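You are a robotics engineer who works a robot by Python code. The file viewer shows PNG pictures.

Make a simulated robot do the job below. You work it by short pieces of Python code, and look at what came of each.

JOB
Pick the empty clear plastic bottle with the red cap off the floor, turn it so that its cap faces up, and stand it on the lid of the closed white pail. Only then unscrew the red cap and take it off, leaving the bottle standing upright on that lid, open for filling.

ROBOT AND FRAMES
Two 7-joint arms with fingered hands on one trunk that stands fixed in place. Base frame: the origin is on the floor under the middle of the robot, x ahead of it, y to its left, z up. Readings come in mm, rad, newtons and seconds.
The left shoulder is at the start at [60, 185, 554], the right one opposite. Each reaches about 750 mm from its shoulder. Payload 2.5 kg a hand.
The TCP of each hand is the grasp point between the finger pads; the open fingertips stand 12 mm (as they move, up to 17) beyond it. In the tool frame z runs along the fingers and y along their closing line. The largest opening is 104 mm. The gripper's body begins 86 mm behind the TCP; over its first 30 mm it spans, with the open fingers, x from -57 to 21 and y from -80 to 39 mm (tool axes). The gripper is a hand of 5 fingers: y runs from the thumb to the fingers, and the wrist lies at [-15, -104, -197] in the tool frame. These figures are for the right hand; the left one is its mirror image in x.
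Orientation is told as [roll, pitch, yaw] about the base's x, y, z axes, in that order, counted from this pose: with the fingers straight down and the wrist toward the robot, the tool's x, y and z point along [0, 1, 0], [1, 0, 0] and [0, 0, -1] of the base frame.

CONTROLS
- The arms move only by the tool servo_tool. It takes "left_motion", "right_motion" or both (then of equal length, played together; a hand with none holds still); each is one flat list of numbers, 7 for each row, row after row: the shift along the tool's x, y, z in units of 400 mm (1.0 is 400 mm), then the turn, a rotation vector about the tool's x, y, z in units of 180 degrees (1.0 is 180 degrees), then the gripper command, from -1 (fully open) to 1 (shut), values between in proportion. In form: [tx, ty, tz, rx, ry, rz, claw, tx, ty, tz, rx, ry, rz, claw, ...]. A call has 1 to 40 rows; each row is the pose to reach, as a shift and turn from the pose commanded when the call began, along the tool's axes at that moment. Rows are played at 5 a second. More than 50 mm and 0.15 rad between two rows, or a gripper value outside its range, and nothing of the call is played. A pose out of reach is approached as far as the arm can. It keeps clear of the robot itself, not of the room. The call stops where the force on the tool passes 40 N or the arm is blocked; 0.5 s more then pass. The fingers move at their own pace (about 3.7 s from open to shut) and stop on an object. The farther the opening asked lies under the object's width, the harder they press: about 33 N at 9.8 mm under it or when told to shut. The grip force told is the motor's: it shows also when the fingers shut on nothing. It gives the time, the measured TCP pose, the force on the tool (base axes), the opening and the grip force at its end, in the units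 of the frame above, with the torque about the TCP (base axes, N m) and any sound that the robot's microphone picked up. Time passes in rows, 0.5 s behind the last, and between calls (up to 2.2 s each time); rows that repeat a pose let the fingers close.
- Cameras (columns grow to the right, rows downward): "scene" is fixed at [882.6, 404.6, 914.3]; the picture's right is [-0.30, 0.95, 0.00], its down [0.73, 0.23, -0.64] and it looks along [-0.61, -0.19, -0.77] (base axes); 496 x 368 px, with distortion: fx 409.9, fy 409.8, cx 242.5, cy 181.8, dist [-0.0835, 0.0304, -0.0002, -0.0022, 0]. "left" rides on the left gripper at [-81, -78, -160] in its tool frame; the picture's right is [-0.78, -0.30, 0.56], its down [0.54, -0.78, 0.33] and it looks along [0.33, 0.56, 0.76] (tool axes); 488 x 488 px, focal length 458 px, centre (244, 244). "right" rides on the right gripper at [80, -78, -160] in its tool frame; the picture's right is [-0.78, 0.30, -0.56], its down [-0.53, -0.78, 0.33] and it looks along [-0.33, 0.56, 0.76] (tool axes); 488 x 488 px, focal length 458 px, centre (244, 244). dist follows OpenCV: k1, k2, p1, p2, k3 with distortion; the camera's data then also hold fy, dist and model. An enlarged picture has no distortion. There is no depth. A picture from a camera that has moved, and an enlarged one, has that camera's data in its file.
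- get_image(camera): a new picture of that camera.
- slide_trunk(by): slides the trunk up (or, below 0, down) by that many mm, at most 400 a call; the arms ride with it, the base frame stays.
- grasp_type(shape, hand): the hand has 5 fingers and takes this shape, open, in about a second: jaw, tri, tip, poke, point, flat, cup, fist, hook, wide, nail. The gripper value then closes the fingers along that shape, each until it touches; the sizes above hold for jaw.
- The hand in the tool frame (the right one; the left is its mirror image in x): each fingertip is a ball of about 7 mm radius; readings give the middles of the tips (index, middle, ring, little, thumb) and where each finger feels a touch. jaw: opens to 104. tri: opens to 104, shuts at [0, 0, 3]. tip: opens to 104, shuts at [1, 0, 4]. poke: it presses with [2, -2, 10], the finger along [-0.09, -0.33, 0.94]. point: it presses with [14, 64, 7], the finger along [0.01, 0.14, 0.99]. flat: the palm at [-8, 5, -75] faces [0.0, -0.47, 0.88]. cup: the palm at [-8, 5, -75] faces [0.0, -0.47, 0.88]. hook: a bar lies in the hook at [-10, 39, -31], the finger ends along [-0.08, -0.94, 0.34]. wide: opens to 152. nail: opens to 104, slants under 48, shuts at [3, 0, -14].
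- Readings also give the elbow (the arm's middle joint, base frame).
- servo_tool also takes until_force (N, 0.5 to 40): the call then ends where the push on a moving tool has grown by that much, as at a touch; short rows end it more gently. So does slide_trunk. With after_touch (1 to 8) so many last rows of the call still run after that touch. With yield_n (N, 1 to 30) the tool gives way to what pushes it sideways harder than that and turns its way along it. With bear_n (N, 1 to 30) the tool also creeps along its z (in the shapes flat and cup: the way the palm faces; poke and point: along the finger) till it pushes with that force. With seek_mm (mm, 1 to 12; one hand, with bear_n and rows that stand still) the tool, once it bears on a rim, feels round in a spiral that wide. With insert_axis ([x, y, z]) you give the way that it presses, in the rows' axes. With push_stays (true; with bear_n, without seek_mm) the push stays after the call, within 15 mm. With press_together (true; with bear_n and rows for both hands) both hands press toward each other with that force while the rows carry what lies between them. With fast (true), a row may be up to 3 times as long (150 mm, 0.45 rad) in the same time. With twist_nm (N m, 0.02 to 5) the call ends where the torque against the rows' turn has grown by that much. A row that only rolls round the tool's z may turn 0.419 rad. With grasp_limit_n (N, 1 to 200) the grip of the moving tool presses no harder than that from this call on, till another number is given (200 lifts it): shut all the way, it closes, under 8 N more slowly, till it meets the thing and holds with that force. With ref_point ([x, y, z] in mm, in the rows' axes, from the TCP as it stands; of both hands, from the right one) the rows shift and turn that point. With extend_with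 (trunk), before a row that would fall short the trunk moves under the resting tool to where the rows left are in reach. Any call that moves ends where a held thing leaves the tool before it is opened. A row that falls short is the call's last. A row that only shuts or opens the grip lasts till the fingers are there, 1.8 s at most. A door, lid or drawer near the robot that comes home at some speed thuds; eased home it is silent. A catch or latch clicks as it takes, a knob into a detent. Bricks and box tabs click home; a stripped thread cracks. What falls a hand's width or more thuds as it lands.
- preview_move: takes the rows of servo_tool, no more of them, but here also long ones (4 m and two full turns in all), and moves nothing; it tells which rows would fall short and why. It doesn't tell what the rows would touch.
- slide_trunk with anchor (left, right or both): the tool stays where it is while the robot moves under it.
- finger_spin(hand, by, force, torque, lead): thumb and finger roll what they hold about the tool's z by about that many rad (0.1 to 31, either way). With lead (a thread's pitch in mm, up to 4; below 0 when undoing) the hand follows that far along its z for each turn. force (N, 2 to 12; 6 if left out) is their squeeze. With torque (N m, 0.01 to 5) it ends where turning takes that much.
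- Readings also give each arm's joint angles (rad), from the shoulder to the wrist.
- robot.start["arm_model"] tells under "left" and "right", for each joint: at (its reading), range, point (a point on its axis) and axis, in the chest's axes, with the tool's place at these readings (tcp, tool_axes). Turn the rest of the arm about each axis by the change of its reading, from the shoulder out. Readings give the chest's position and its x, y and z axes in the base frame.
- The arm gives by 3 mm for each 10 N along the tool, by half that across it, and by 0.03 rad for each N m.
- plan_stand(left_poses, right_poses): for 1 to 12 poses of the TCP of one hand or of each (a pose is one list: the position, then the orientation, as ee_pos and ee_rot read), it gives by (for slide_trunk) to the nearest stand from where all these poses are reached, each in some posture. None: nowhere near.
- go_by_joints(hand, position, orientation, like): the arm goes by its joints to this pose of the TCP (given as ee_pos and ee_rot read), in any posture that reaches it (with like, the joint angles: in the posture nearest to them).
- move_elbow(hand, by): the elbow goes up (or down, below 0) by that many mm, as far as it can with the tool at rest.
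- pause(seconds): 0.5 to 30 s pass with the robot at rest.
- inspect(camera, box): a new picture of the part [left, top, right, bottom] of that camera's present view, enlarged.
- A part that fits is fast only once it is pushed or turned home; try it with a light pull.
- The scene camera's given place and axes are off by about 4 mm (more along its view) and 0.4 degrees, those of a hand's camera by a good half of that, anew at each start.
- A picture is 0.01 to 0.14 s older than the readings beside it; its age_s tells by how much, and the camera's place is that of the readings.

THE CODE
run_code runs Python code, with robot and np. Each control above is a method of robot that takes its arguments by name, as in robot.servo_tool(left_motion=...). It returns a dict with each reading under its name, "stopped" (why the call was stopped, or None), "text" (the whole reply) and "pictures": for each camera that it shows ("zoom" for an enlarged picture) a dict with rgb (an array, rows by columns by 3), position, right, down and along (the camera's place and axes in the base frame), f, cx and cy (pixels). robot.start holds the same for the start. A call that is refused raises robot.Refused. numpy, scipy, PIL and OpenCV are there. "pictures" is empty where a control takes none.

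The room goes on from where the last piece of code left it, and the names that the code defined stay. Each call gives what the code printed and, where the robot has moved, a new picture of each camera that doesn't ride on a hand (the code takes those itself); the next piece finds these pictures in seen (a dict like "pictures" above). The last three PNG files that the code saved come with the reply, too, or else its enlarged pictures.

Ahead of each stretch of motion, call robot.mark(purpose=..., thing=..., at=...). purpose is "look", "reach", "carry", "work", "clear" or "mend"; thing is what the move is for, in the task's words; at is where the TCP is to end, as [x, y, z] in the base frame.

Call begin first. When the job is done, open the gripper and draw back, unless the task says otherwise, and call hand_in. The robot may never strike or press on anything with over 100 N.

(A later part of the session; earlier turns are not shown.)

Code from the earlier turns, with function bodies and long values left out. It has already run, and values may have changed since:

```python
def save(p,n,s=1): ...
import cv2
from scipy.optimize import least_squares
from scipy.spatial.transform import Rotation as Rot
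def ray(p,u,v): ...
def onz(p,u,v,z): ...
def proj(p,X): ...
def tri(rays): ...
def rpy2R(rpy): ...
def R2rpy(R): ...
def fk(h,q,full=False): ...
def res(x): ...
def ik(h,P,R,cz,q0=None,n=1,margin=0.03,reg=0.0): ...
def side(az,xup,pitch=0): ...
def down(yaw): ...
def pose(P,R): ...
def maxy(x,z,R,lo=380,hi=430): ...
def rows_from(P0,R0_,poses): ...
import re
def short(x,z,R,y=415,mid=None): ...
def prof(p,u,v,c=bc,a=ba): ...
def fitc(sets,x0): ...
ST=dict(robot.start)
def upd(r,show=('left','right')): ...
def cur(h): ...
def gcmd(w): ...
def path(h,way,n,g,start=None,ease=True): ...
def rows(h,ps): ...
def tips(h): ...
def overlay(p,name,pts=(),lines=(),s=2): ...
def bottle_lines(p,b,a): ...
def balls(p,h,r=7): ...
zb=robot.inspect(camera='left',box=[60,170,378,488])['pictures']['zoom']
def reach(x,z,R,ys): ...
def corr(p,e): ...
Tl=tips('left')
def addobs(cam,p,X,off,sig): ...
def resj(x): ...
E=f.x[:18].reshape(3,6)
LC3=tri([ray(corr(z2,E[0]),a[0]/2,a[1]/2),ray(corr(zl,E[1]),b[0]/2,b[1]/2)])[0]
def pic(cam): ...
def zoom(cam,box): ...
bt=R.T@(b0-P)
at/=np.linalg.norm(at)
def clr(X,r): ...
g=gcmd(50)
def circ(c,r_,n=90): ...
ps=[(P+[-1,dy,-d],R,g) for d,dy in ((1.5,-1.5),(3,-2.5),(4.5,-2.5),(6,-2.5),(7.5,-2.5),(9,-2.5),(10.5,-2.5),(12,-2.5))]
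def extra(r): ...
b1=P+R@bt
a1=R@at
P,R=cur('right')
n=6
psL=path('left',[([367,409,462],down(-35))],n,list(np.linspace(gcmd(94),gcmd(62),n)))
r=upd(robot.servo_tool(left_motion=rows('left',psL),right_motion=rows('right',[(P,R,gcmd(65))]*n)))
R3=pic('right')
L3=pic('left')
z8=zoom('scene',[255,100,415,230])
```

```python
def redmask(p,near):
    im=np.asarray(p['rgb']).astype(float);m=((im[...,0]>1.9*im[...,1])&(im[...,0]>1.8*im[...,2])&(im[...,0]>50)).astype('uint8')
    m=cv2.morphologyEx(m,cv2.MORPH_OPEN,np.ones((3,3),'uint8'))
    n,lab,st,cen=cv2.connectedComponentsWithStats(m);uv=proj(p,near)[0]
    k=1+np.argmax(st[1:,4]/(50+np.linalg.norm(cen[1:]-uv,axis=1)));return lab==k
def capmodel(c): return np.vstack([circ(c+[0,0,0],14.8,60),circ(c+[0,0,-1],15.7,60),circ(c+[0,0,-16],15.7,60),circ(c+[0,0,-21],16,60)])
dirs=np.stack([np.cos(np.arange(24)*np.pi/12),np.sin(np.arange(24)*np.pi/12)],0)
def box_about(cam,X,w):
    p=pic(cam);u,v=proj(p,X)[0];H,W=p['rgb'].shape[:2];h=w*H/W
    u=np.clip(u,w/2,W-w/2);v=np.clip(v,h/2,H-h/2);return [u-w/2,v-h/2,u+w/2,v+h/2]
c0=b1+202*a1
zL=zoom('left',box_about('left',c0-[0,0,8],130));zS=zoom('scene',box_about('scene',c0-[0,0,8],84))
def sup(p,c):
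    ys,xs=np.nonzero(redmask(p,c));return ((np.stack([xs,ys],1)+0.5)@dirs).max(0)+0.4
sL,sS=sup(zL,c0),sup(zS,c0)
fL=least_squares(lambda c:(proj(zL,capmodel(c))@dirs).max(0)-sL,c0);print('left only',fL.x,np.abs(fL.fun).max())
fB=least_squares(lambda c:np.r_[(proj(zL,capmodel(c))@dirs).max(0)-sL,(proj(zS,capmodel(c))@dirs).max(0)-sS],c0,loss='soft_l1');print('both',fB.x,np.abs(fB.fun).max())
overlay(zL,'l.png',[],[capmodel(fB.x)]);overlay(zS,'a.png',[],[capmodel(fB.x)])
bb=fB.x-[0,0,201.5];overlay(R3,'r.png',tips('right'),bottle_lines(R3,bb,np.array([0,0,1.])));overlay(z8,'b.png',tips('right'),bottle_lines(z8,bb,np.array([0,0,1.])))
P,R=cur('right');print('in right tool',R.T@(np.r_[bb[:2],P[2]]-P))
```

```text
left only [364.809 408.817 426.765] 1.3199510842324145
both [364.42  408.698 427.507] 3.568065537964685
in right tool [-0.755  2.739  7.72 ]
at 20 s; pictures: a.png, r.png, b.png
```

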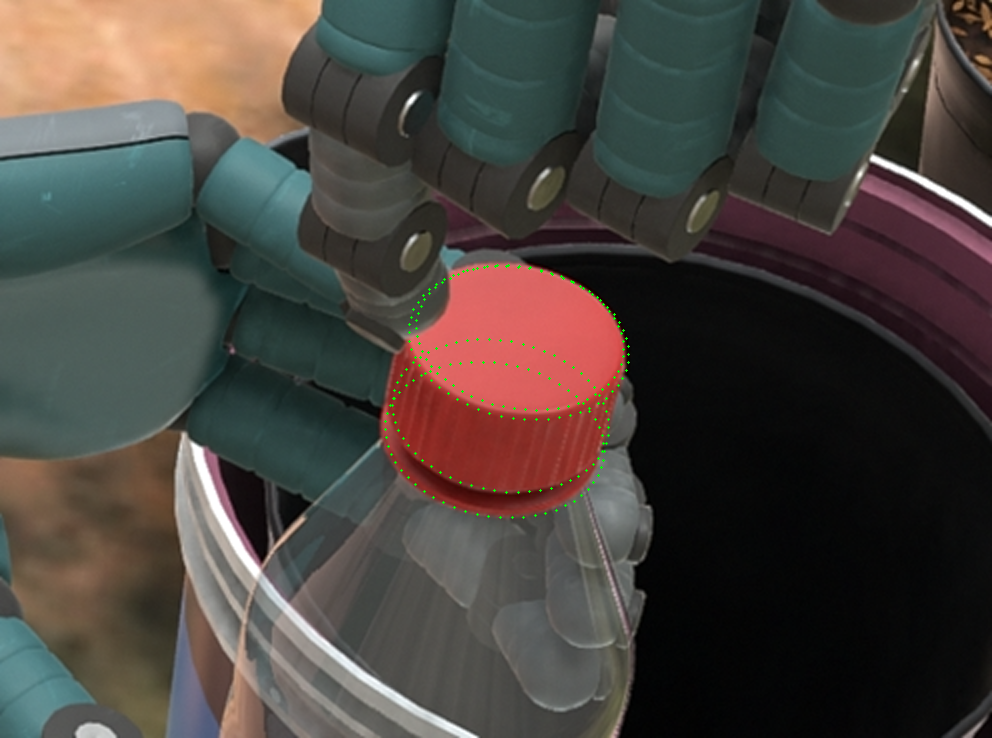

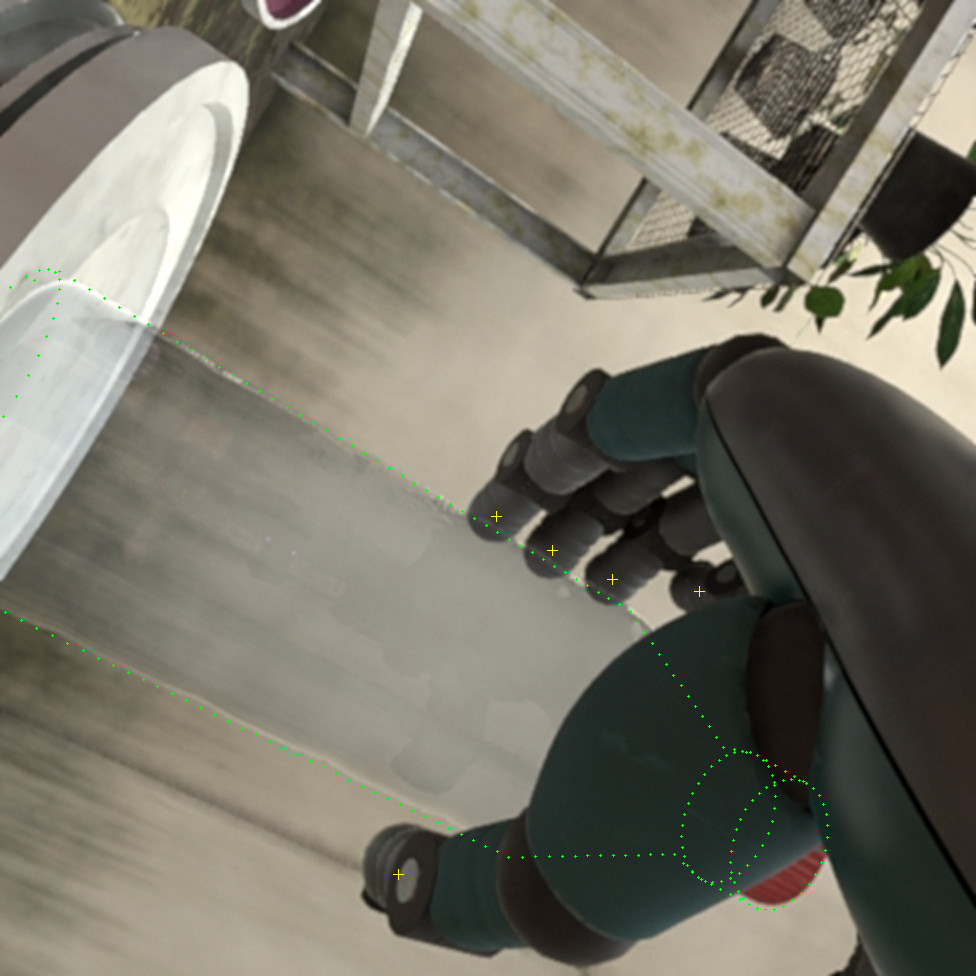

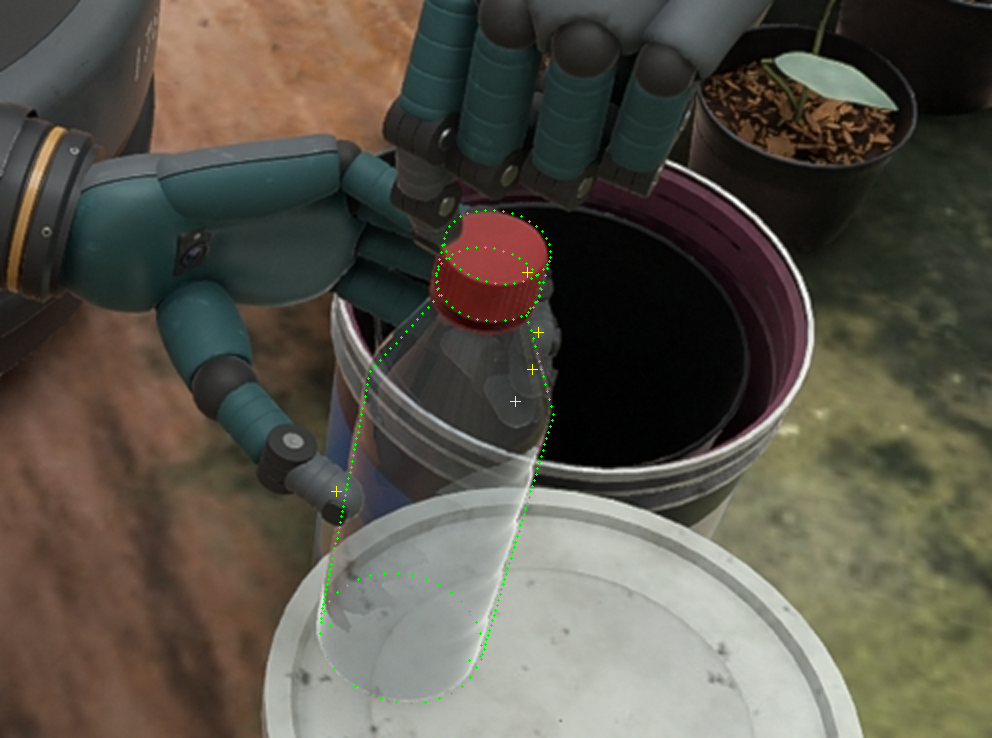

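```python
CAP=np.array([364.6,408.8,427.2])
P,R=cur('right');Pg=P+R@[0,3,0.5];n=6
psR=[(P+(Pg-P)*f,R,gcmd(w)) for f,w in ((0.6,65),(1,65),(1,61),(1,56),(1,50),(1,42))]
psL=path('left',[(CAP+[0,0,-4],down(-35))],n,list(np.linspace(gcmd(56),gcmd(46),n)))
mR=rows('right',psR);mL=rows('left',psL)
t=robot.preview_move(right_motion=mR,left_motion=mL)['text'];print(t)
if t.startswith('every'):
    robot.mark(purpose='reach',thing='red cap',at=[364.6,408.8,423])
    r=upd(robot.servo_tool(right_motion=mR,left_motion=mL,grasp_limit_n=14));extra(r)
    R3=pic('right');L3=pic('left');z8=zoom('scene',[255,100,415,230])
    overlay(z8,'a.png');overlay(R3,'r.png',tips('right'),bottle_lines(R3,bb,np.array([0,0,1.])));overlay(L3,'l.png',tips('left'),[capmodel(CAP)])
```

```text
every row is in reach
left fingertips at the last pose, as now bent (base frame): [[392.0, 389.0, 420.0], [366.0, 418.0, 472.0], [373.0, 433.0, 480.0], [379.0, 444.0, 486.0], [334.0, 430.0, 420.0]]
right fingertips at the last pose, as now bent (base frame): [[332.0, 430.0, 330.0], [332.0, 432.0, 347.0], [331.0, 430.0, 363.0], [323.0, 423.0, 381.0], [394.0, 381.0, 337.0]]
t 21.6 stopped None
left ee_pos=[365.5, 407.9, 422.4] ee_rot=[-0.002, 0.001, -0.61] wrist_force=[0.8, 0.0, 0.2] wrist_torque=[-0.01, 0.05, 0.02] grip_width=46.2 grasp_force=0.1 joint angles=[-0.803, 1.618, 1.461, 1.504, 1.925, -1.677, -0.492] elbow=[85.9, 453.7, 467.3]
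right ee_pos=[361.0, 403.7, 337.2] ee_rot=[-1.474, 0.002, 2.478] wrist_force=[0.3, 0.3, 0.6] wrist_torque=[-0.02, -0.05, -0.02] grip_width=50.1 grasp_force=14.2 joint angles=[1.37, -0.367, -1.648, 1.18, 0.045, -0.005, -0.162] elbow=[299.0, -68.9, 393.9]
left_fingertips: [[-0.1, 30.1, 3.6], [9.1, -3.5, -47.0], [25.1, -7.3, -54.0], [35.9, -7.8, -61.6], [-0.5, -31.0, 2.9]]
right_fingertips: [[6.3, 32.4, 3.3], [-11.8, 33.1, 4.1], [-27.3, 34.2, 0.4], [-43.1, 29.7, -13.5], [0.5, -33.2, 3.2]]
right_touch: [[6.6, 29.0, 4.0], [-11.1, 28.3, 2.9], [-27.2, 28.7, -0.5], -, [0.7, -28.0, 2.9]]
left joints allow a turn about the tool's z of: [0.873, -1.571]
right joints allow a turn about the tool's z of: [0.0, 0.0]
at 22 s; pictures: scene, a.png, r.png, l.png
```

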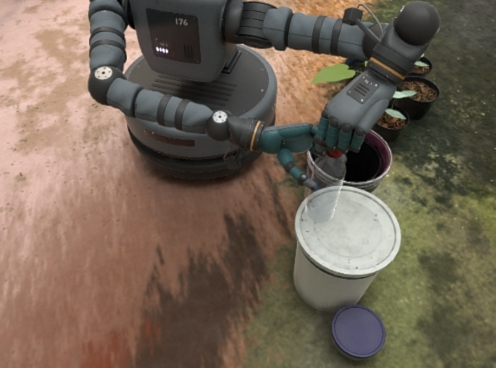

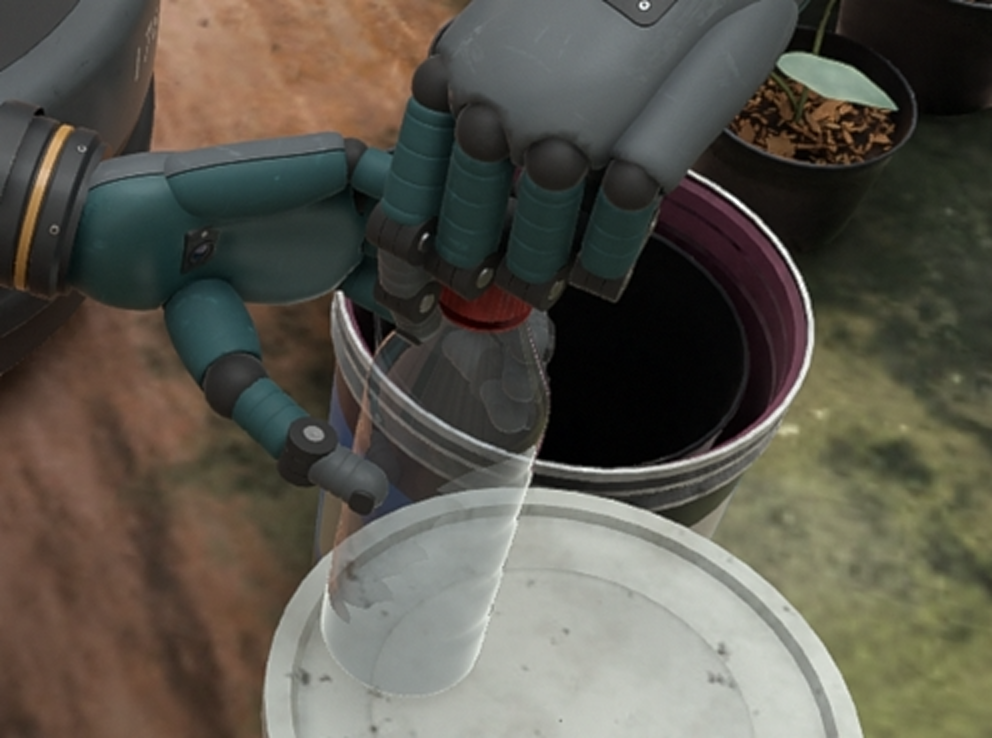

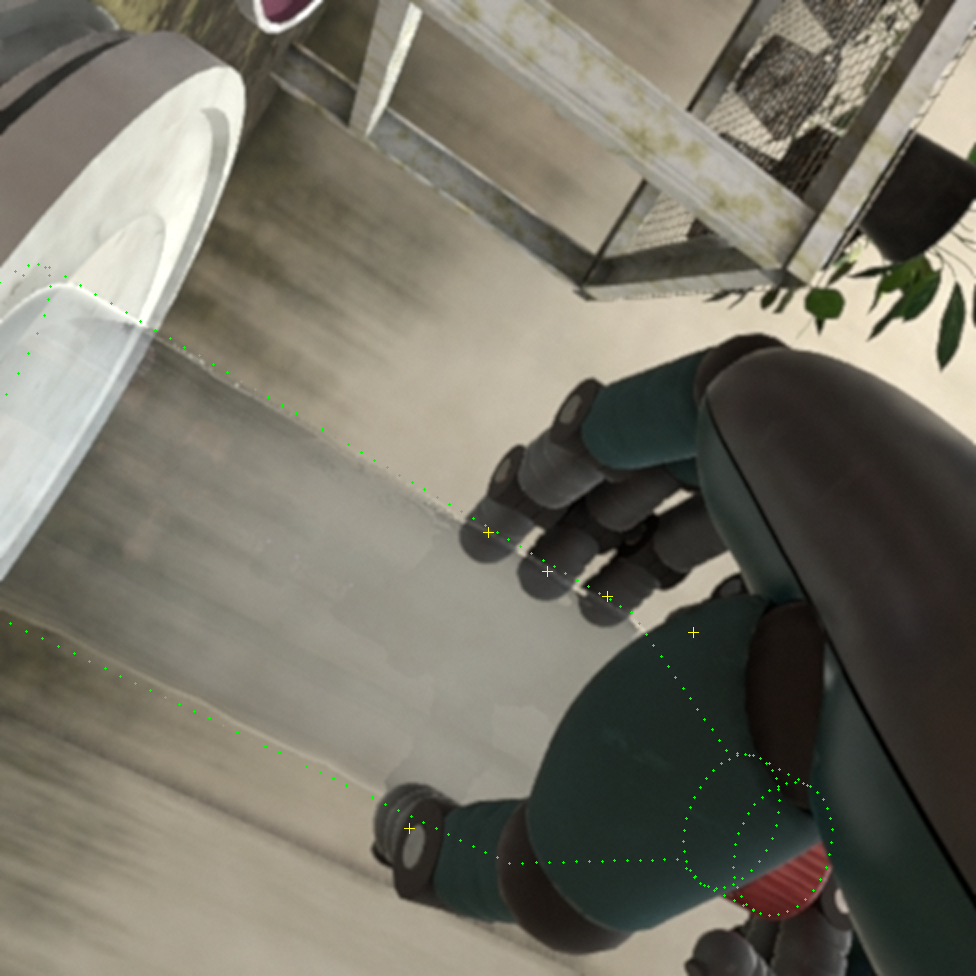

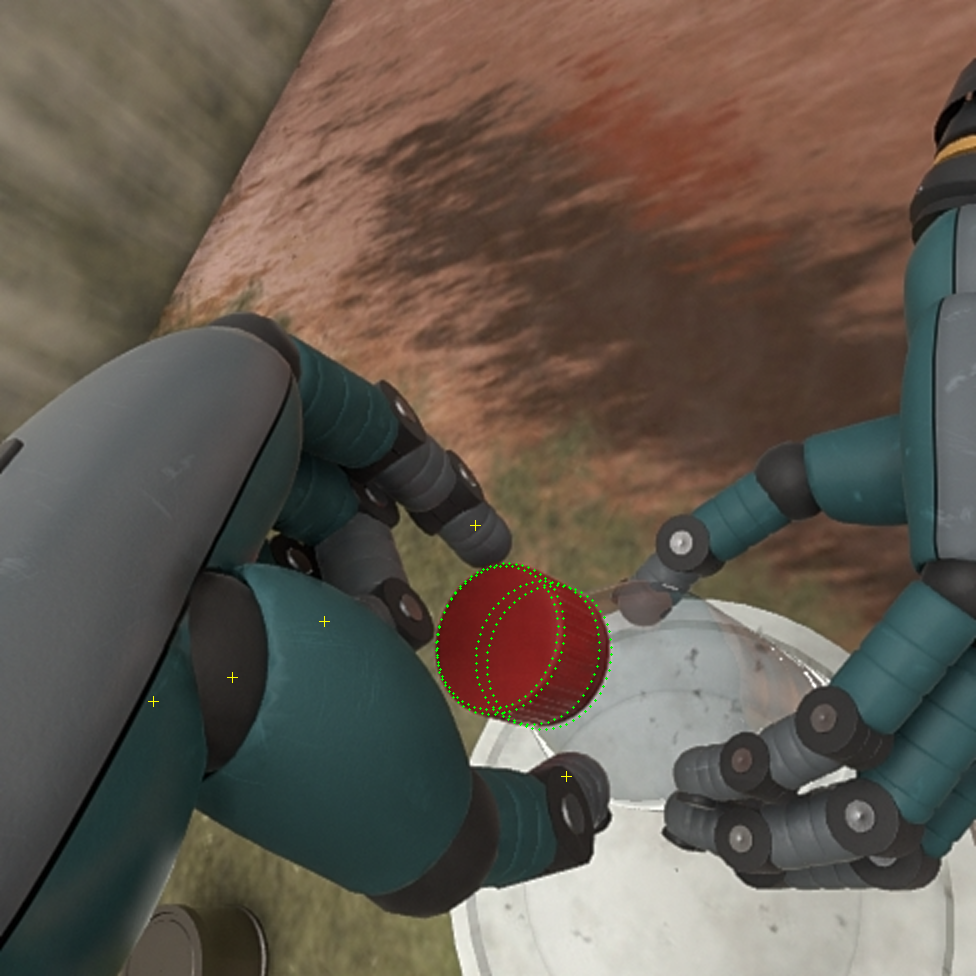

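```python
# camera-to-tool relation from the calibration picture
Pc=np.array([267.2,377.4,470.5]);Rc=rpy2R([-0.003,0,-0.001])
Mc=np.stack([zb['right'],zb['down'],zb['along']],1);print(Tl, Rc.T@(zb['position']-Pc))
zbc=corr(zb,E[1]);Mcc=np.stack([zbc['right'],zbc['down'],zbc['along']],1)
def toolpose_from_cam(p):
    M=np.stack([p['right'],p['down'],p['along']],1);D=M@np.linalg.inv(Mcc)
    return p['position']+D@(Pc-zbc['position']),D@Rc
zL=zoom('left',[170,240,350,420]);Pt,Rt=toolpose_from_cam(zL);print(Pt,R2rpy(Rt))
sL=sup(zL,CAP);fL=least_squares(lambda c:(proj(zL,capmodel(c))@dirs).max(0)-sL,CAP);print(fL.x,np.abs(fL.fun).max(),'cap top in tool',Rt.T@(fL.x-Pt))
tp=Pt+np.array(ST['left_fingertips'])@Rt.T
def balls2(p,T,r=6.8):
    out=[];th=np.linspace(0,2*np.pi,30)
    for X in T:
        d=X-p['position'];d/=np.linalg.norm(d);e1=np.cross(d,[0,0,1.]);e1/=np.linalg.norm(e1);e2=np.cross(d,e1)
        out.append(X+r*(np.outer(np.cos(th),e1)+np.outer(np.sin(th),e2)))
    return out
overlay(zL,'l.png',tp,[capmodel(fL.x)]+balls2(zL,tp[[0,4]]))
```

```text
[[326.405 372.648 465.716]
 [327.688 389.846 464.664]
 [327.772 405.659 469.017]
 [325.457 420.715 488.272]
 [209.7   378.035 467.199]] [ -80.054  -76.22  -159.061]
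[362.167 409.673 422.184] [-0.002 -0.    -0.606]
[365.751 408.982 426.024] 4.675416980722559 cap top in tool [ 1.466  3.34  -3.842]
at 22 s; pictures: l.png
```

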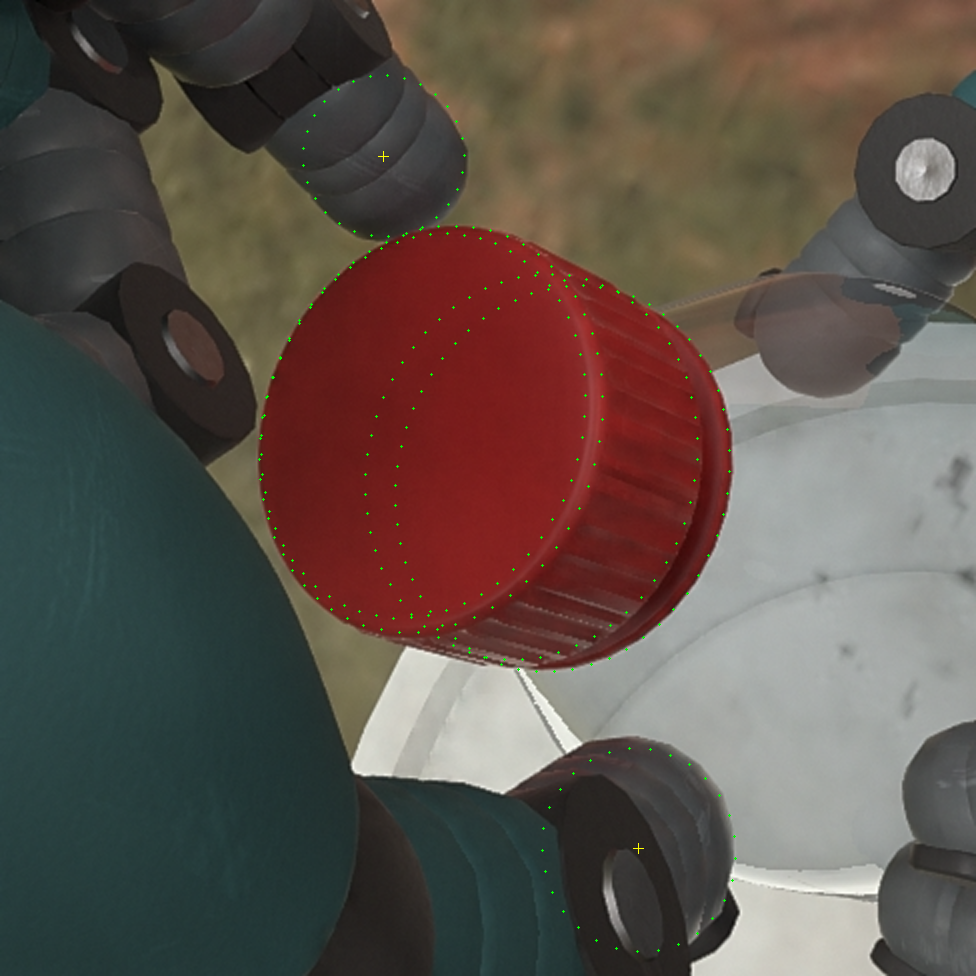

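```python
robot.mark(purpose='work',thing='red cap',at=[365.3,408.8,422.5])
def trow(t=(0,0,0),rz=0,g=0): return [t[0]/400,t[1]/400,t[2]/400,0,0,rz/180,g]
mL=trow((1.1,3,0),0,gcmd(42))+trow((1.1,3,0),0,gcmd(18))
mR=trow(g=gcmd(41))*2
r=upd(robot.servo_tool(left_motion=mL,right_motion=mR,grasp_limit_n=22));extra(r)
zA=zoom('left',[170,240,350,420]);overlay(zA,'a.png')
if r['left_grip_width']>24 and r['stopped'] is None:
    mL=sum([trow((0,0,-0.3*a/40),-a,gcmd(18)) for a in (2,5,9,14,19,24,29,34,38,40)],[])
    r=upd(robot.servo_tool(left_motion=mL,grasp_limit_n=30,twist_nm=1.5));extra(r)
    zB=zoom('left',[170,240,350,420]);overlay(zB,'b.png')
    z8=zoom('scene',[255,100,415,230]);overlay(z8,'c.png')
```

```text
t 23.0 stopped None
left ee_pos=[367.9, 409.3, 422.5] ee_rot=[0.005, -0.004, -0.601] wrist_force=[3.3, 2.2, -0.2] wrist_torque=[-0.06, 0.01, 0.1] grip_width=30.7 grasp_force=21.7 joint angles=[-0.803, 1.621, 1.457, 1.501, 1.92, -1.663, -0.492] elbow=[86.3, 456.0, 465.7]
right ee_pos=[358.6, 402.4, 338.0] ee_rot=[-1.475, 0.0, 2.478] wrist_force=[-4.1, -2.4, 1.4] wrist_torque=[-0.04, -0.16, -0.15] grip_width=47.0 grasp_force=20.4 joint angles=[1.367, -0.363, -1.644, 1.192, 0.042, -0.014, -0.164] elbow=[302.9, -71.7, 394.0]
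left_fingertips: [[-15.1, 14.2, 3.1], [9.0, -3.1, -53.1], [25.7, -7.3, -59.5], [34.4, -7.8, -66.5], [-1.0, -19.9, 2.4]]
left_touch: [[-16.4, 10.7, 2.0], -, -, -, [-4.9, -16.3, 2.4]]
right_fingertips: [[6.3, 32.4, 4.3], [-11.8, 33.1, 4.1], [-27.0, 33.3, 0.4], [-42.8, 28.5, -12.8], [-0.6, -31.5, 2.8]]
right_touch: [[5.5, 27.1, 4.4], [-11.0, 27.5, 3.2], [-27.1, 27.5, -1.0], -, [0.3, -26.5, 3.0]]
left joints allow a turn about the tool's z of: [0.873, -1.571]
right joints allow a turn about the tool's z of: [0.0, 0.0]
t 25.3 stopped stopped in row 6 (left hand): the held thing left the tool; the commanded pose is now the measured one
left ee_pos=[367.6, 406.7, 424.8] ee_rot=[0.001, -0.002, -0.215] wrist_force=[-1.4, 0.0, -0.2] wrist_torque=[-0.01, -0.01, -0.02] grip_width=18.3 grasp_force=0.2 joint angles=[-0.744, 1.56, 1.459, 1.71, 1.703, -1.628, -0.038] elbow=[74.8, 454.5, 455.1]
right ee_pos=[362.9, 403.0, 339.0] ee_rot=[-1.478, 0.009, 2.474] wrist_force=[1.5, -0.3, 3.7] wrist_torque=[0.02, -0.01, -0.02] grip_width=46.4 grasp_force=19.0 joint angles=[1.375, -0.365, -1.646, 1.18, 0.044, -0.007, -0.164] elbow=[299.6, -71.8, 397.9]
left_fingertips: [[-0.3, 16.0, 4.5], [9.2, -3.4, -47.0], [24.6, -7.1, -55.5], [35.7, -7.8, -61.7], [-0.6, -20.1, 3.6]]
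left_touch: [[-4.2, 10.2, 4.6], -, -, -, [-4.2, -14.4, 4.4]]
right_fingertips: [[5.9, 32.5, 4.1], [-12.2, 32.1, 3.9], [-28.1, 31.1, -0.3], [-42.8, 28.5, -12.8], [3.3, -33.0, 2.9]]
right_touch: [[5.4, 27.6, 3.0], [-11.2, 26.9, 3.9], [-26.6, 25.6, -0.5], -, [2.6, -27.8, 2.7]]
left joints allow a turn about the tool's z of: [1.222, -1.222]
stopped in row 6 (left hand): the held thing left the tool; the commanded pose is now the measured one
at 25 s; pictures: scene, a.png, b.png, c.png
```

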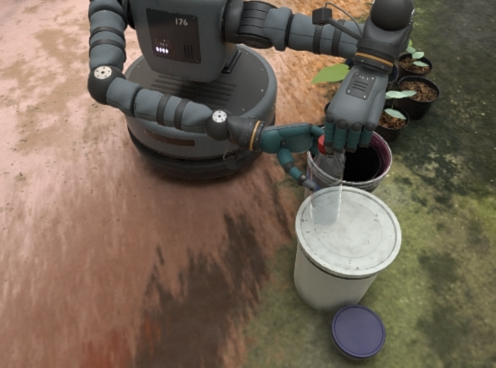

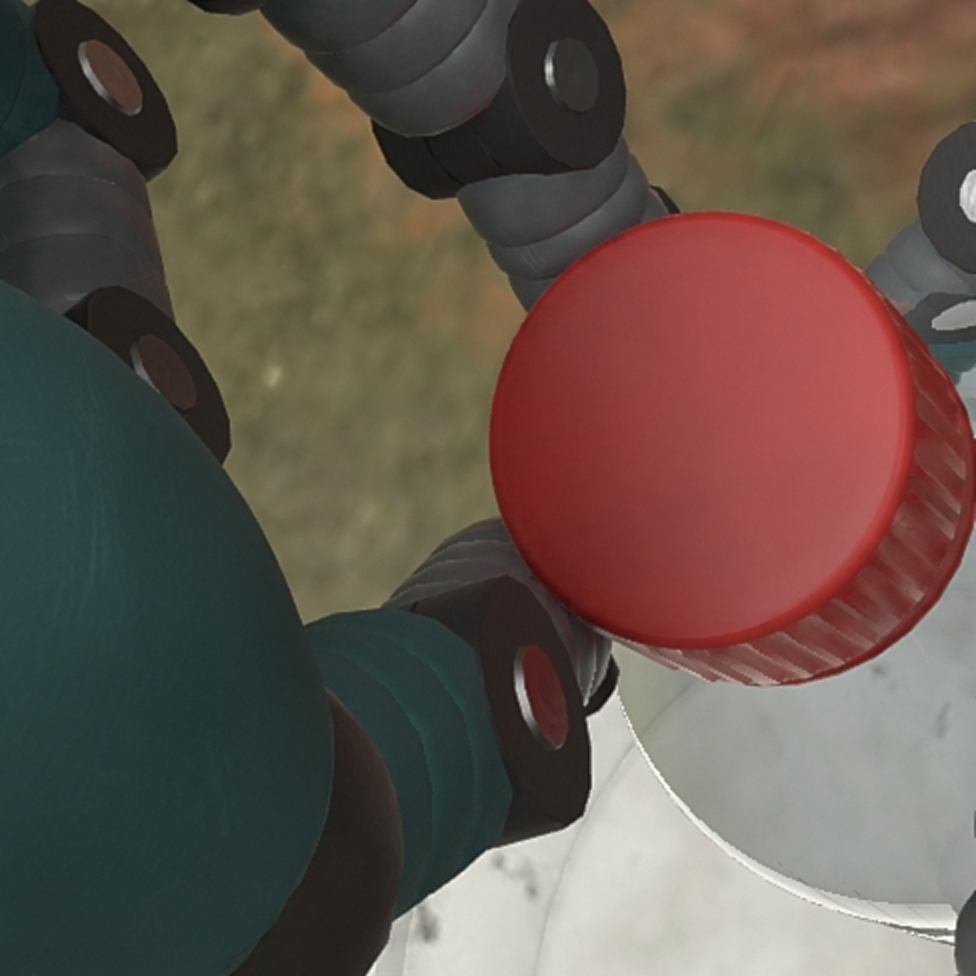

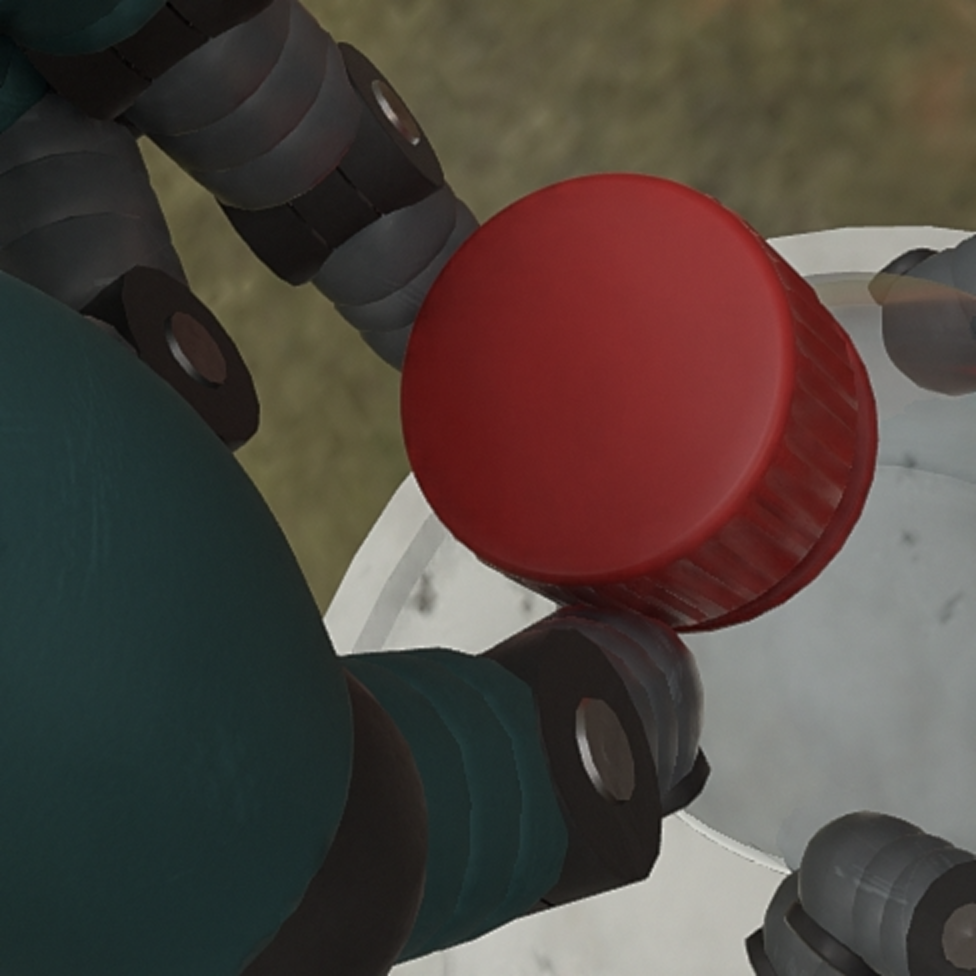

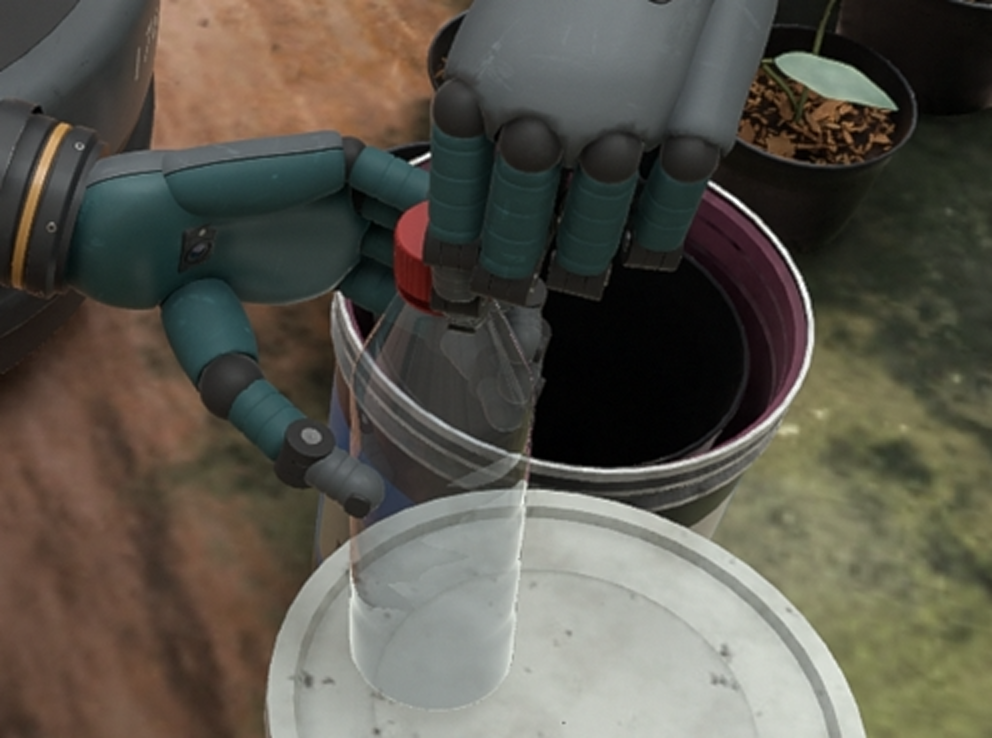

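```python
R3=pic('right');L3=pic('left');zS=zoom('scene',[265,125,405,230])
overlay(R3,'r.png');overlay(L3,'l.png');overlay(zS,'a.png')
```

```text
at 25 s; pictures: r.png, l.png, a.png
```

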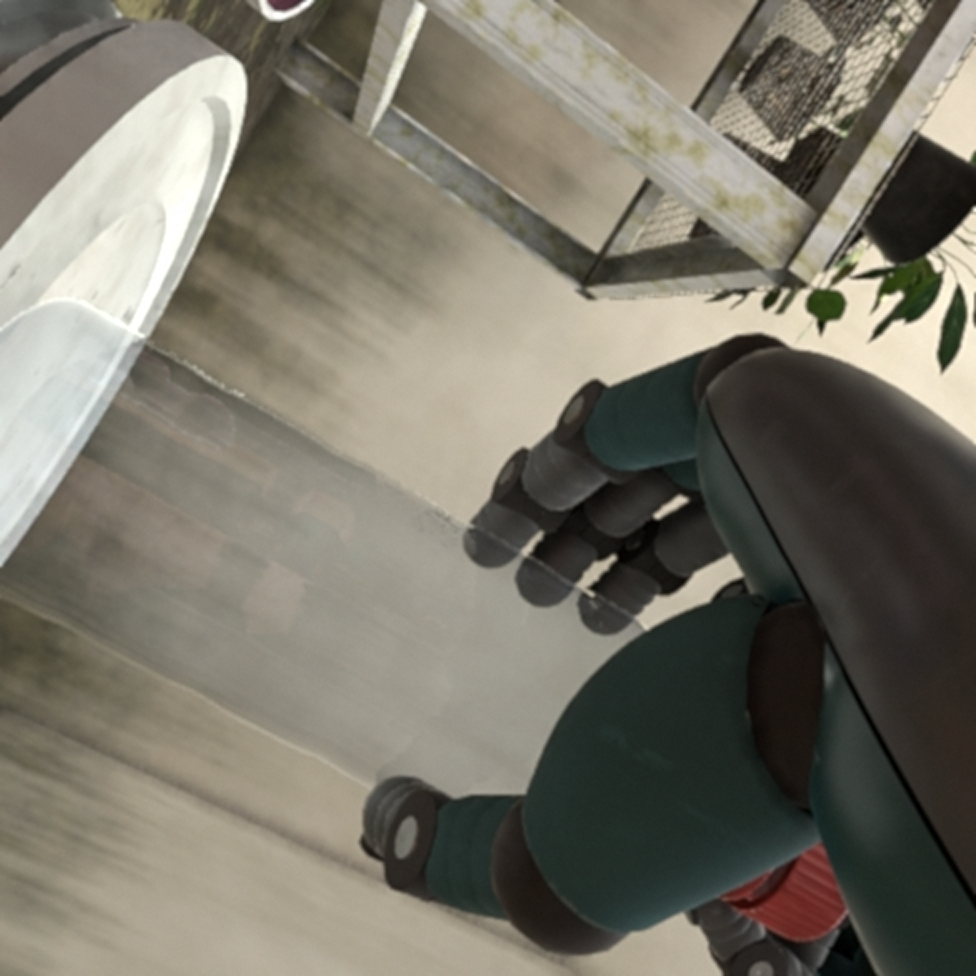

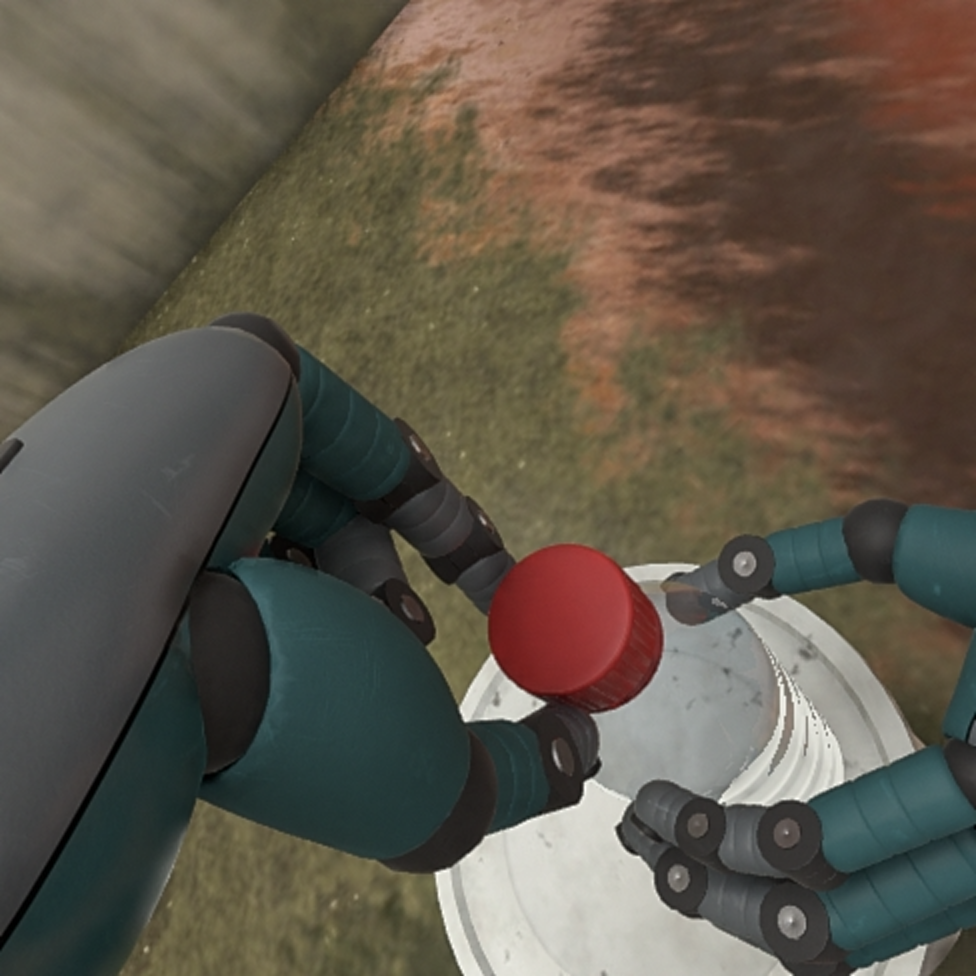

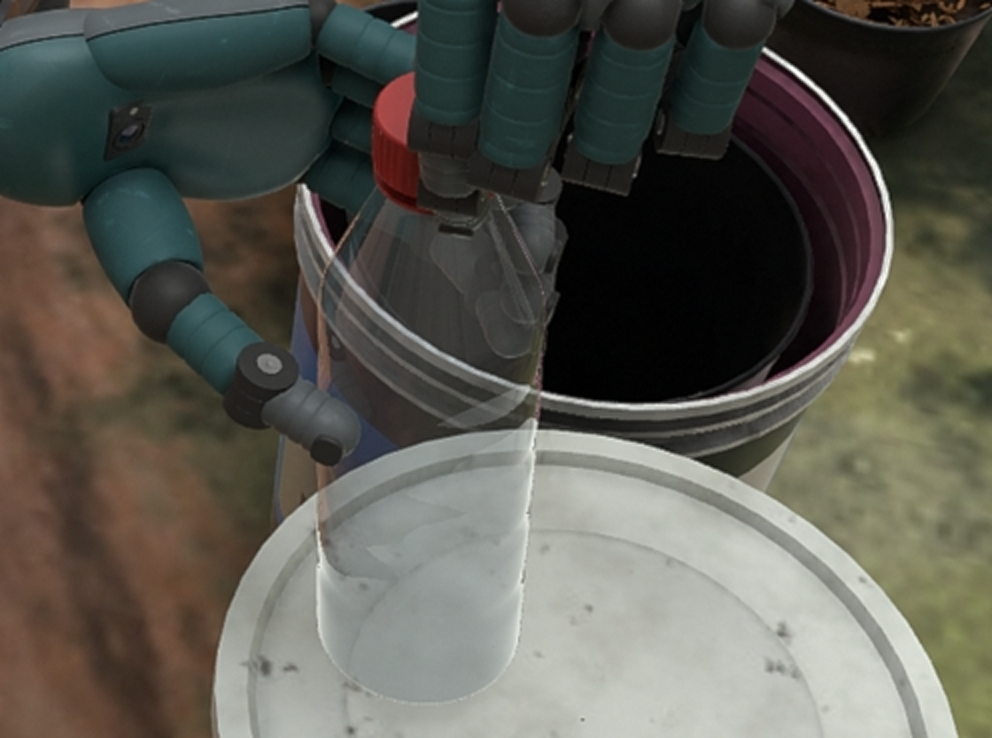

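```python
def capmodel_t(c,a):
    Rr=Rot.align_vectors([a],[[0,0,1.]])[0].as_matrix();return c+capmodel(np.zeros(3))@Rr.T
def fitaxis(edges,capviews,c0):
    def res(x):
        c=x[:3];a=np.r_[x[3:5],1];a/=np.linalg.norm(a);out=[]
        for p,pts in edges:
            for u,v in pts:
                o,d=ray(p,u/2,v/2);n=np.cross(d,a);n/=np.linalg.norm(n);out.append((abs((c-o)@n)-x[5])/0.7)
        for p,s_ in capviews: out+=list(((proj(p,capmodel_t(c,a))@dirs).max(0)-s_)/6)
        return out
    f=least_squares(res,np.r_[c0,0,-0.05,29]);a=np.r_[f.x[3:5],1];a/=np.linalg.norm(a);return f.x[:3],a,f.x[5],np.abs(f.fun).max()
c,a,rad,e=fitaxis([(R3,[(100,315),(240,393),(440,508),(10,604),(180,688),(340,770)]),(zS,[(317,310),(316,500),(317,610),(545,320),(535,460),(523,610)])],[(zB,sup(zB,CAP+[-8,-12,0]))],CAP+[-8,-12,0])
print(c,a,rad,e,np.degrees(np.arccos(a[2])),'bottom',c-201.5*a)
P,R=cur('right');print('axis in right tool',R.T@a,'point',R.T@(c+a*((P-c)@a)-P))
Pt,Rt=toolpose_from_cam(zB);print(Pt,'cap in left tool',Rt.T@(c-Pt))
print('lid centre now',onz(zS,582/2,720/2,226.5))
overlay(zS,'a.png',[],bottle_lines(zS,c-201.5*a,a));overlay(L3,'l.png',[],bottle_lines(L3,c-201.5*a,a))
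```

```text
[361.593 394.874 427.057] [-0.037 -0.127  0.991] 28.776594904873782 1.788176195328603 7.580593750847813 bottom [369.1   420.374 227.318]
axis in right tool [-0.975 -0.058 -0.214] point [-0.802  0.329  3.57 ]
[363.911 407.648 423.958] cap in left tool [-12.968   0.478  -3.129]
lid centre now [383.665 471.039 226.5  ]
at 25 s; pictures: a.png, l.png
```

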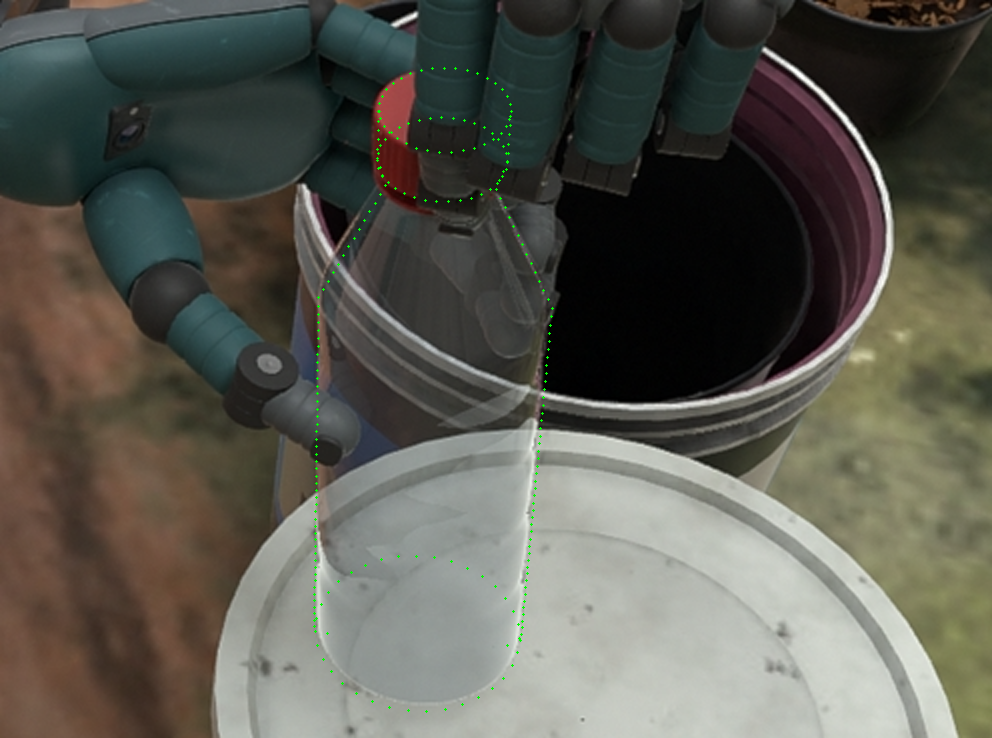

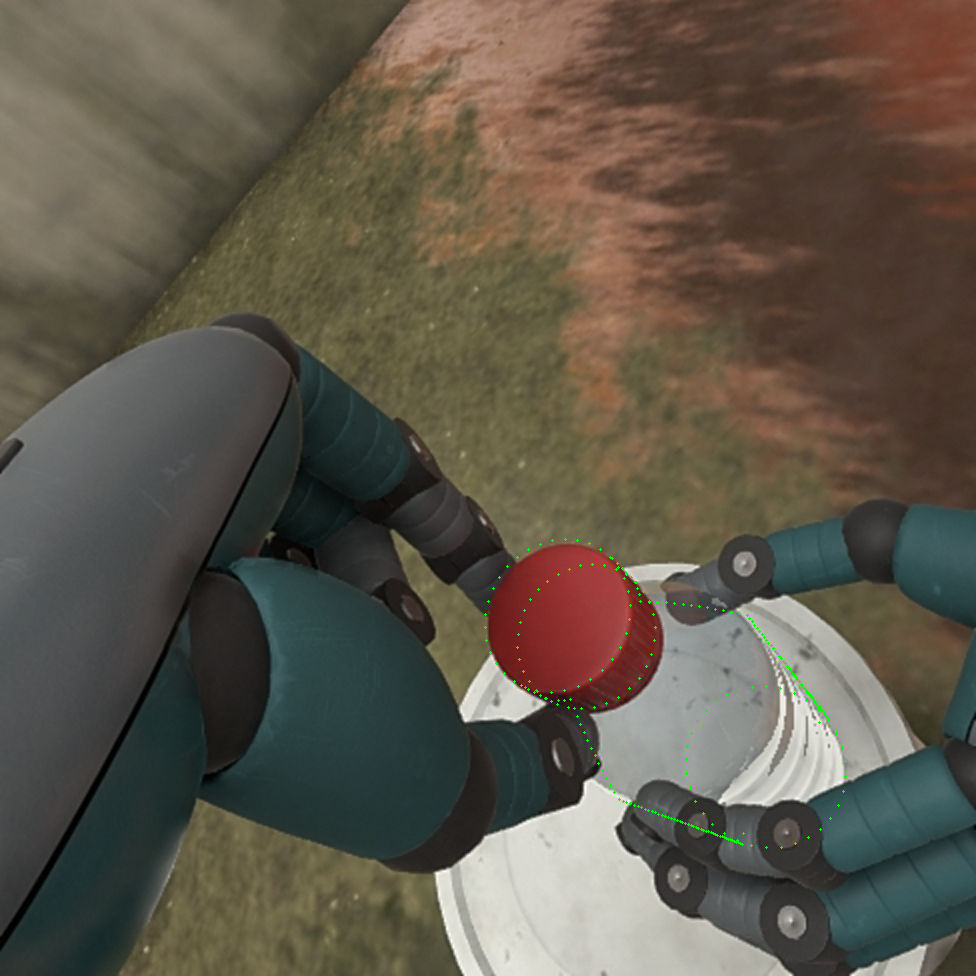

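```python
P,R=cur('right');piv=c+a*((P-c)@a)
rv=Rot.align_vectors([[0,0,1.]],[a])[0].as_rotvec();rvt=R.T@rv;print(np.degrees(rvt))
rvt=rvt*[0,0.92,0.6];Rn=R@Rot.from_rotvec(rvt).as_matrix()
gR=gcmd(41)
psR=[(P,R,gR)]*3+[(P+[0,0,0.5],R@Rot.from_rotvec(rvt*f).as_matrix(),gR) for f in (0.1,0.3,0.5,0.7,0.9,1)]
Pl,Rl=cur('left')
psL=[(Pl+Rl@[1,0,-2],Rl,gcmd(30)),(Pl+Rl@[1,0,-6],Rl,gcmd(42))]+path('left',[(Pl+[1,0,30],down(15))],7,list(np.linspace(gcmd(50),gcmd(80),7)),start=(Pl+Rl@[1,0,-6],Rl))
mR=rows('right',psR);mL=rows('left',psL)
print(robot.preview_move(right_motion=mR,left_motion=mL)['text'])
for dy in (0,1,2,3):
    print(dy,robot.preview_move(right_motion=rows('right',psR+[(P+[0,dy,-d],Rn,gR) for d in (2,4,6)]))['text'][:120])
```

```text
[ 0.198  7.036 -2.815]
right hand would fall short: row 8, 9 (row 8: the arm would meet the robot's body; short by 0.0 mm and 0.07 rad; no clear posture reaches the last pose from here; with extend_with the robot looks for a place from which the rows are in reach)
left fingertips at the last pose, as now bent (base frame): [[384.0, 412.0, 450.0], [362.0, 415.0, 501.0], [355.0, 430.0, 509.0], [351.0, 440.0, 516.0], [349.0, 401.0, 450.0]]
right fingertips at the last pose, as now bent (base frame): [[339.0, 424.0, 332.0], [340.0, 427.0, 348.0], [340.0, 427.0, 365.0], [336.0, 418.0, 382.0], [389.0, 384.0, 336.0]]
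0 right hand would fall short: row 8, 9, 10, 11, 12 (row 8: the arm would meet the robot's body; short by 1.0 mm and 0.052
1 right hand would fall short: row 8, 9, 10, 11, 12 (row 8: the arm would meet the robot's body; short by 1.0 mm and 0.052
2 right hand would fall short: row 8, 9, 10, 11, 12 (row 8: the arm would meet the robot's body; short by 1.0 mm and 0.052
3 right hand would fall short: row 8, 9, 10, 11, 12 (row 8: the arm would meet the robot's body; short by 1.0 mm and 0.052
at 25 s; pictures: scene
```

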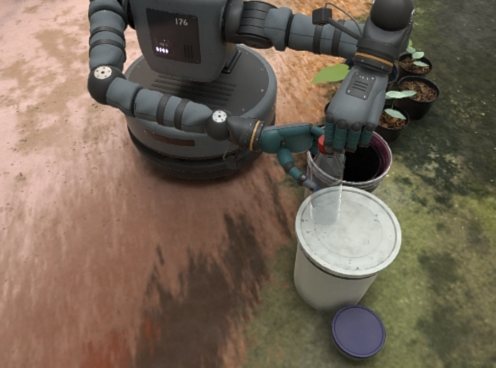

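```python
robot.mark(purpose='mend',thing='empty clear plastic bottle',at=[365,409,424])
r=upd(robot.grasp_type(shape='tri',hand='left'));extra(r)
zB=zoom('left',[190,220,370,400]);R3=pic('right');zS=zoom('scene',[265,125,405,230])
c,a,rad,e=fitaxis([(R3,[(100,315),(240,393),(440,508),(10,604),(180,688),(340,770)]),(zS,[(317,310),(316,500),(317,610),(545,320),(535,460),(523,610)])],[(zB,sup(zB,c))],c)
Pt,Rt=toolpose_from_cam(zB);print(c,a,e,Pt,'cap in left tool',Rt.T@(c-Pt))
overlay(zS,'a.png',[],bottle_lines(zS,c-201.5*a,a));overlay(pic('left'),'l.png',[],[capmodel_t(c,a)]);overlay(R3,'r.png',[],bottle_lines(R3,c-201.5*a,a))
```

```text
t 26.2 stopped None
left ee_pos=[367.8, 406.7, 424.7] ee_rot=[0.001, -0.002, -0.215] wrist_force=[0.3, -0.5, -0.4] wrist_torque=[-0.04, 0.02, -0.01] grip_width=94.0 grasp_force=0.1 joint angles=[-0.745, 1.56, 1.459, 1.71, 1.703, -1.628, -0.038] elbow=[74.8, 454.5, 455.1]
right ee_pos=[362.3, 403.9, 338.4] ee_rot=[-1.477, 0.004, 2.477] wrist_force=[-0.2, -0.2, 2.9] wrist_torque=[0.01, 0.04, 0.0] grip_width=46.3 grasp_force=19.2 joint angles=[1.374, -0.367, -1.646, 1.18, 0.044, -0.007, -0.162] elbow=[299.6, -71.8, 397.9]
left_fingertips: [[-7.8, 55.1, 4.3], [9.2, 54.9, 4.3], [24.6, -7.1, -55.5], [35.7, -7.8, -61.7], [0.1, -57.7, 1.6]]
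right_fingertips: [[5.9, 32.5, 4.1], [-12.2, 32.1, 3.9], [-28.9, 32.2, 0.0], [-42.0, 28.0, -12.3], [2.5, -32.0, 3.1]]
right_touch: [[5.4, 27.6, 2.9], [-11.7, 27.6, 3.8], [-26.9, 26.3, -1.0], -, [2.0, -28.3, 4.6]]
[359.237 396.199 427.244] [-0.042 -0.116  0.992] 3.267390970161327 [364.153 407.648 423.888] cap in left tool [-12.227  -2.341  -3.401]
at 27 s; pictures: scene, a.png, l.png, r.png
```

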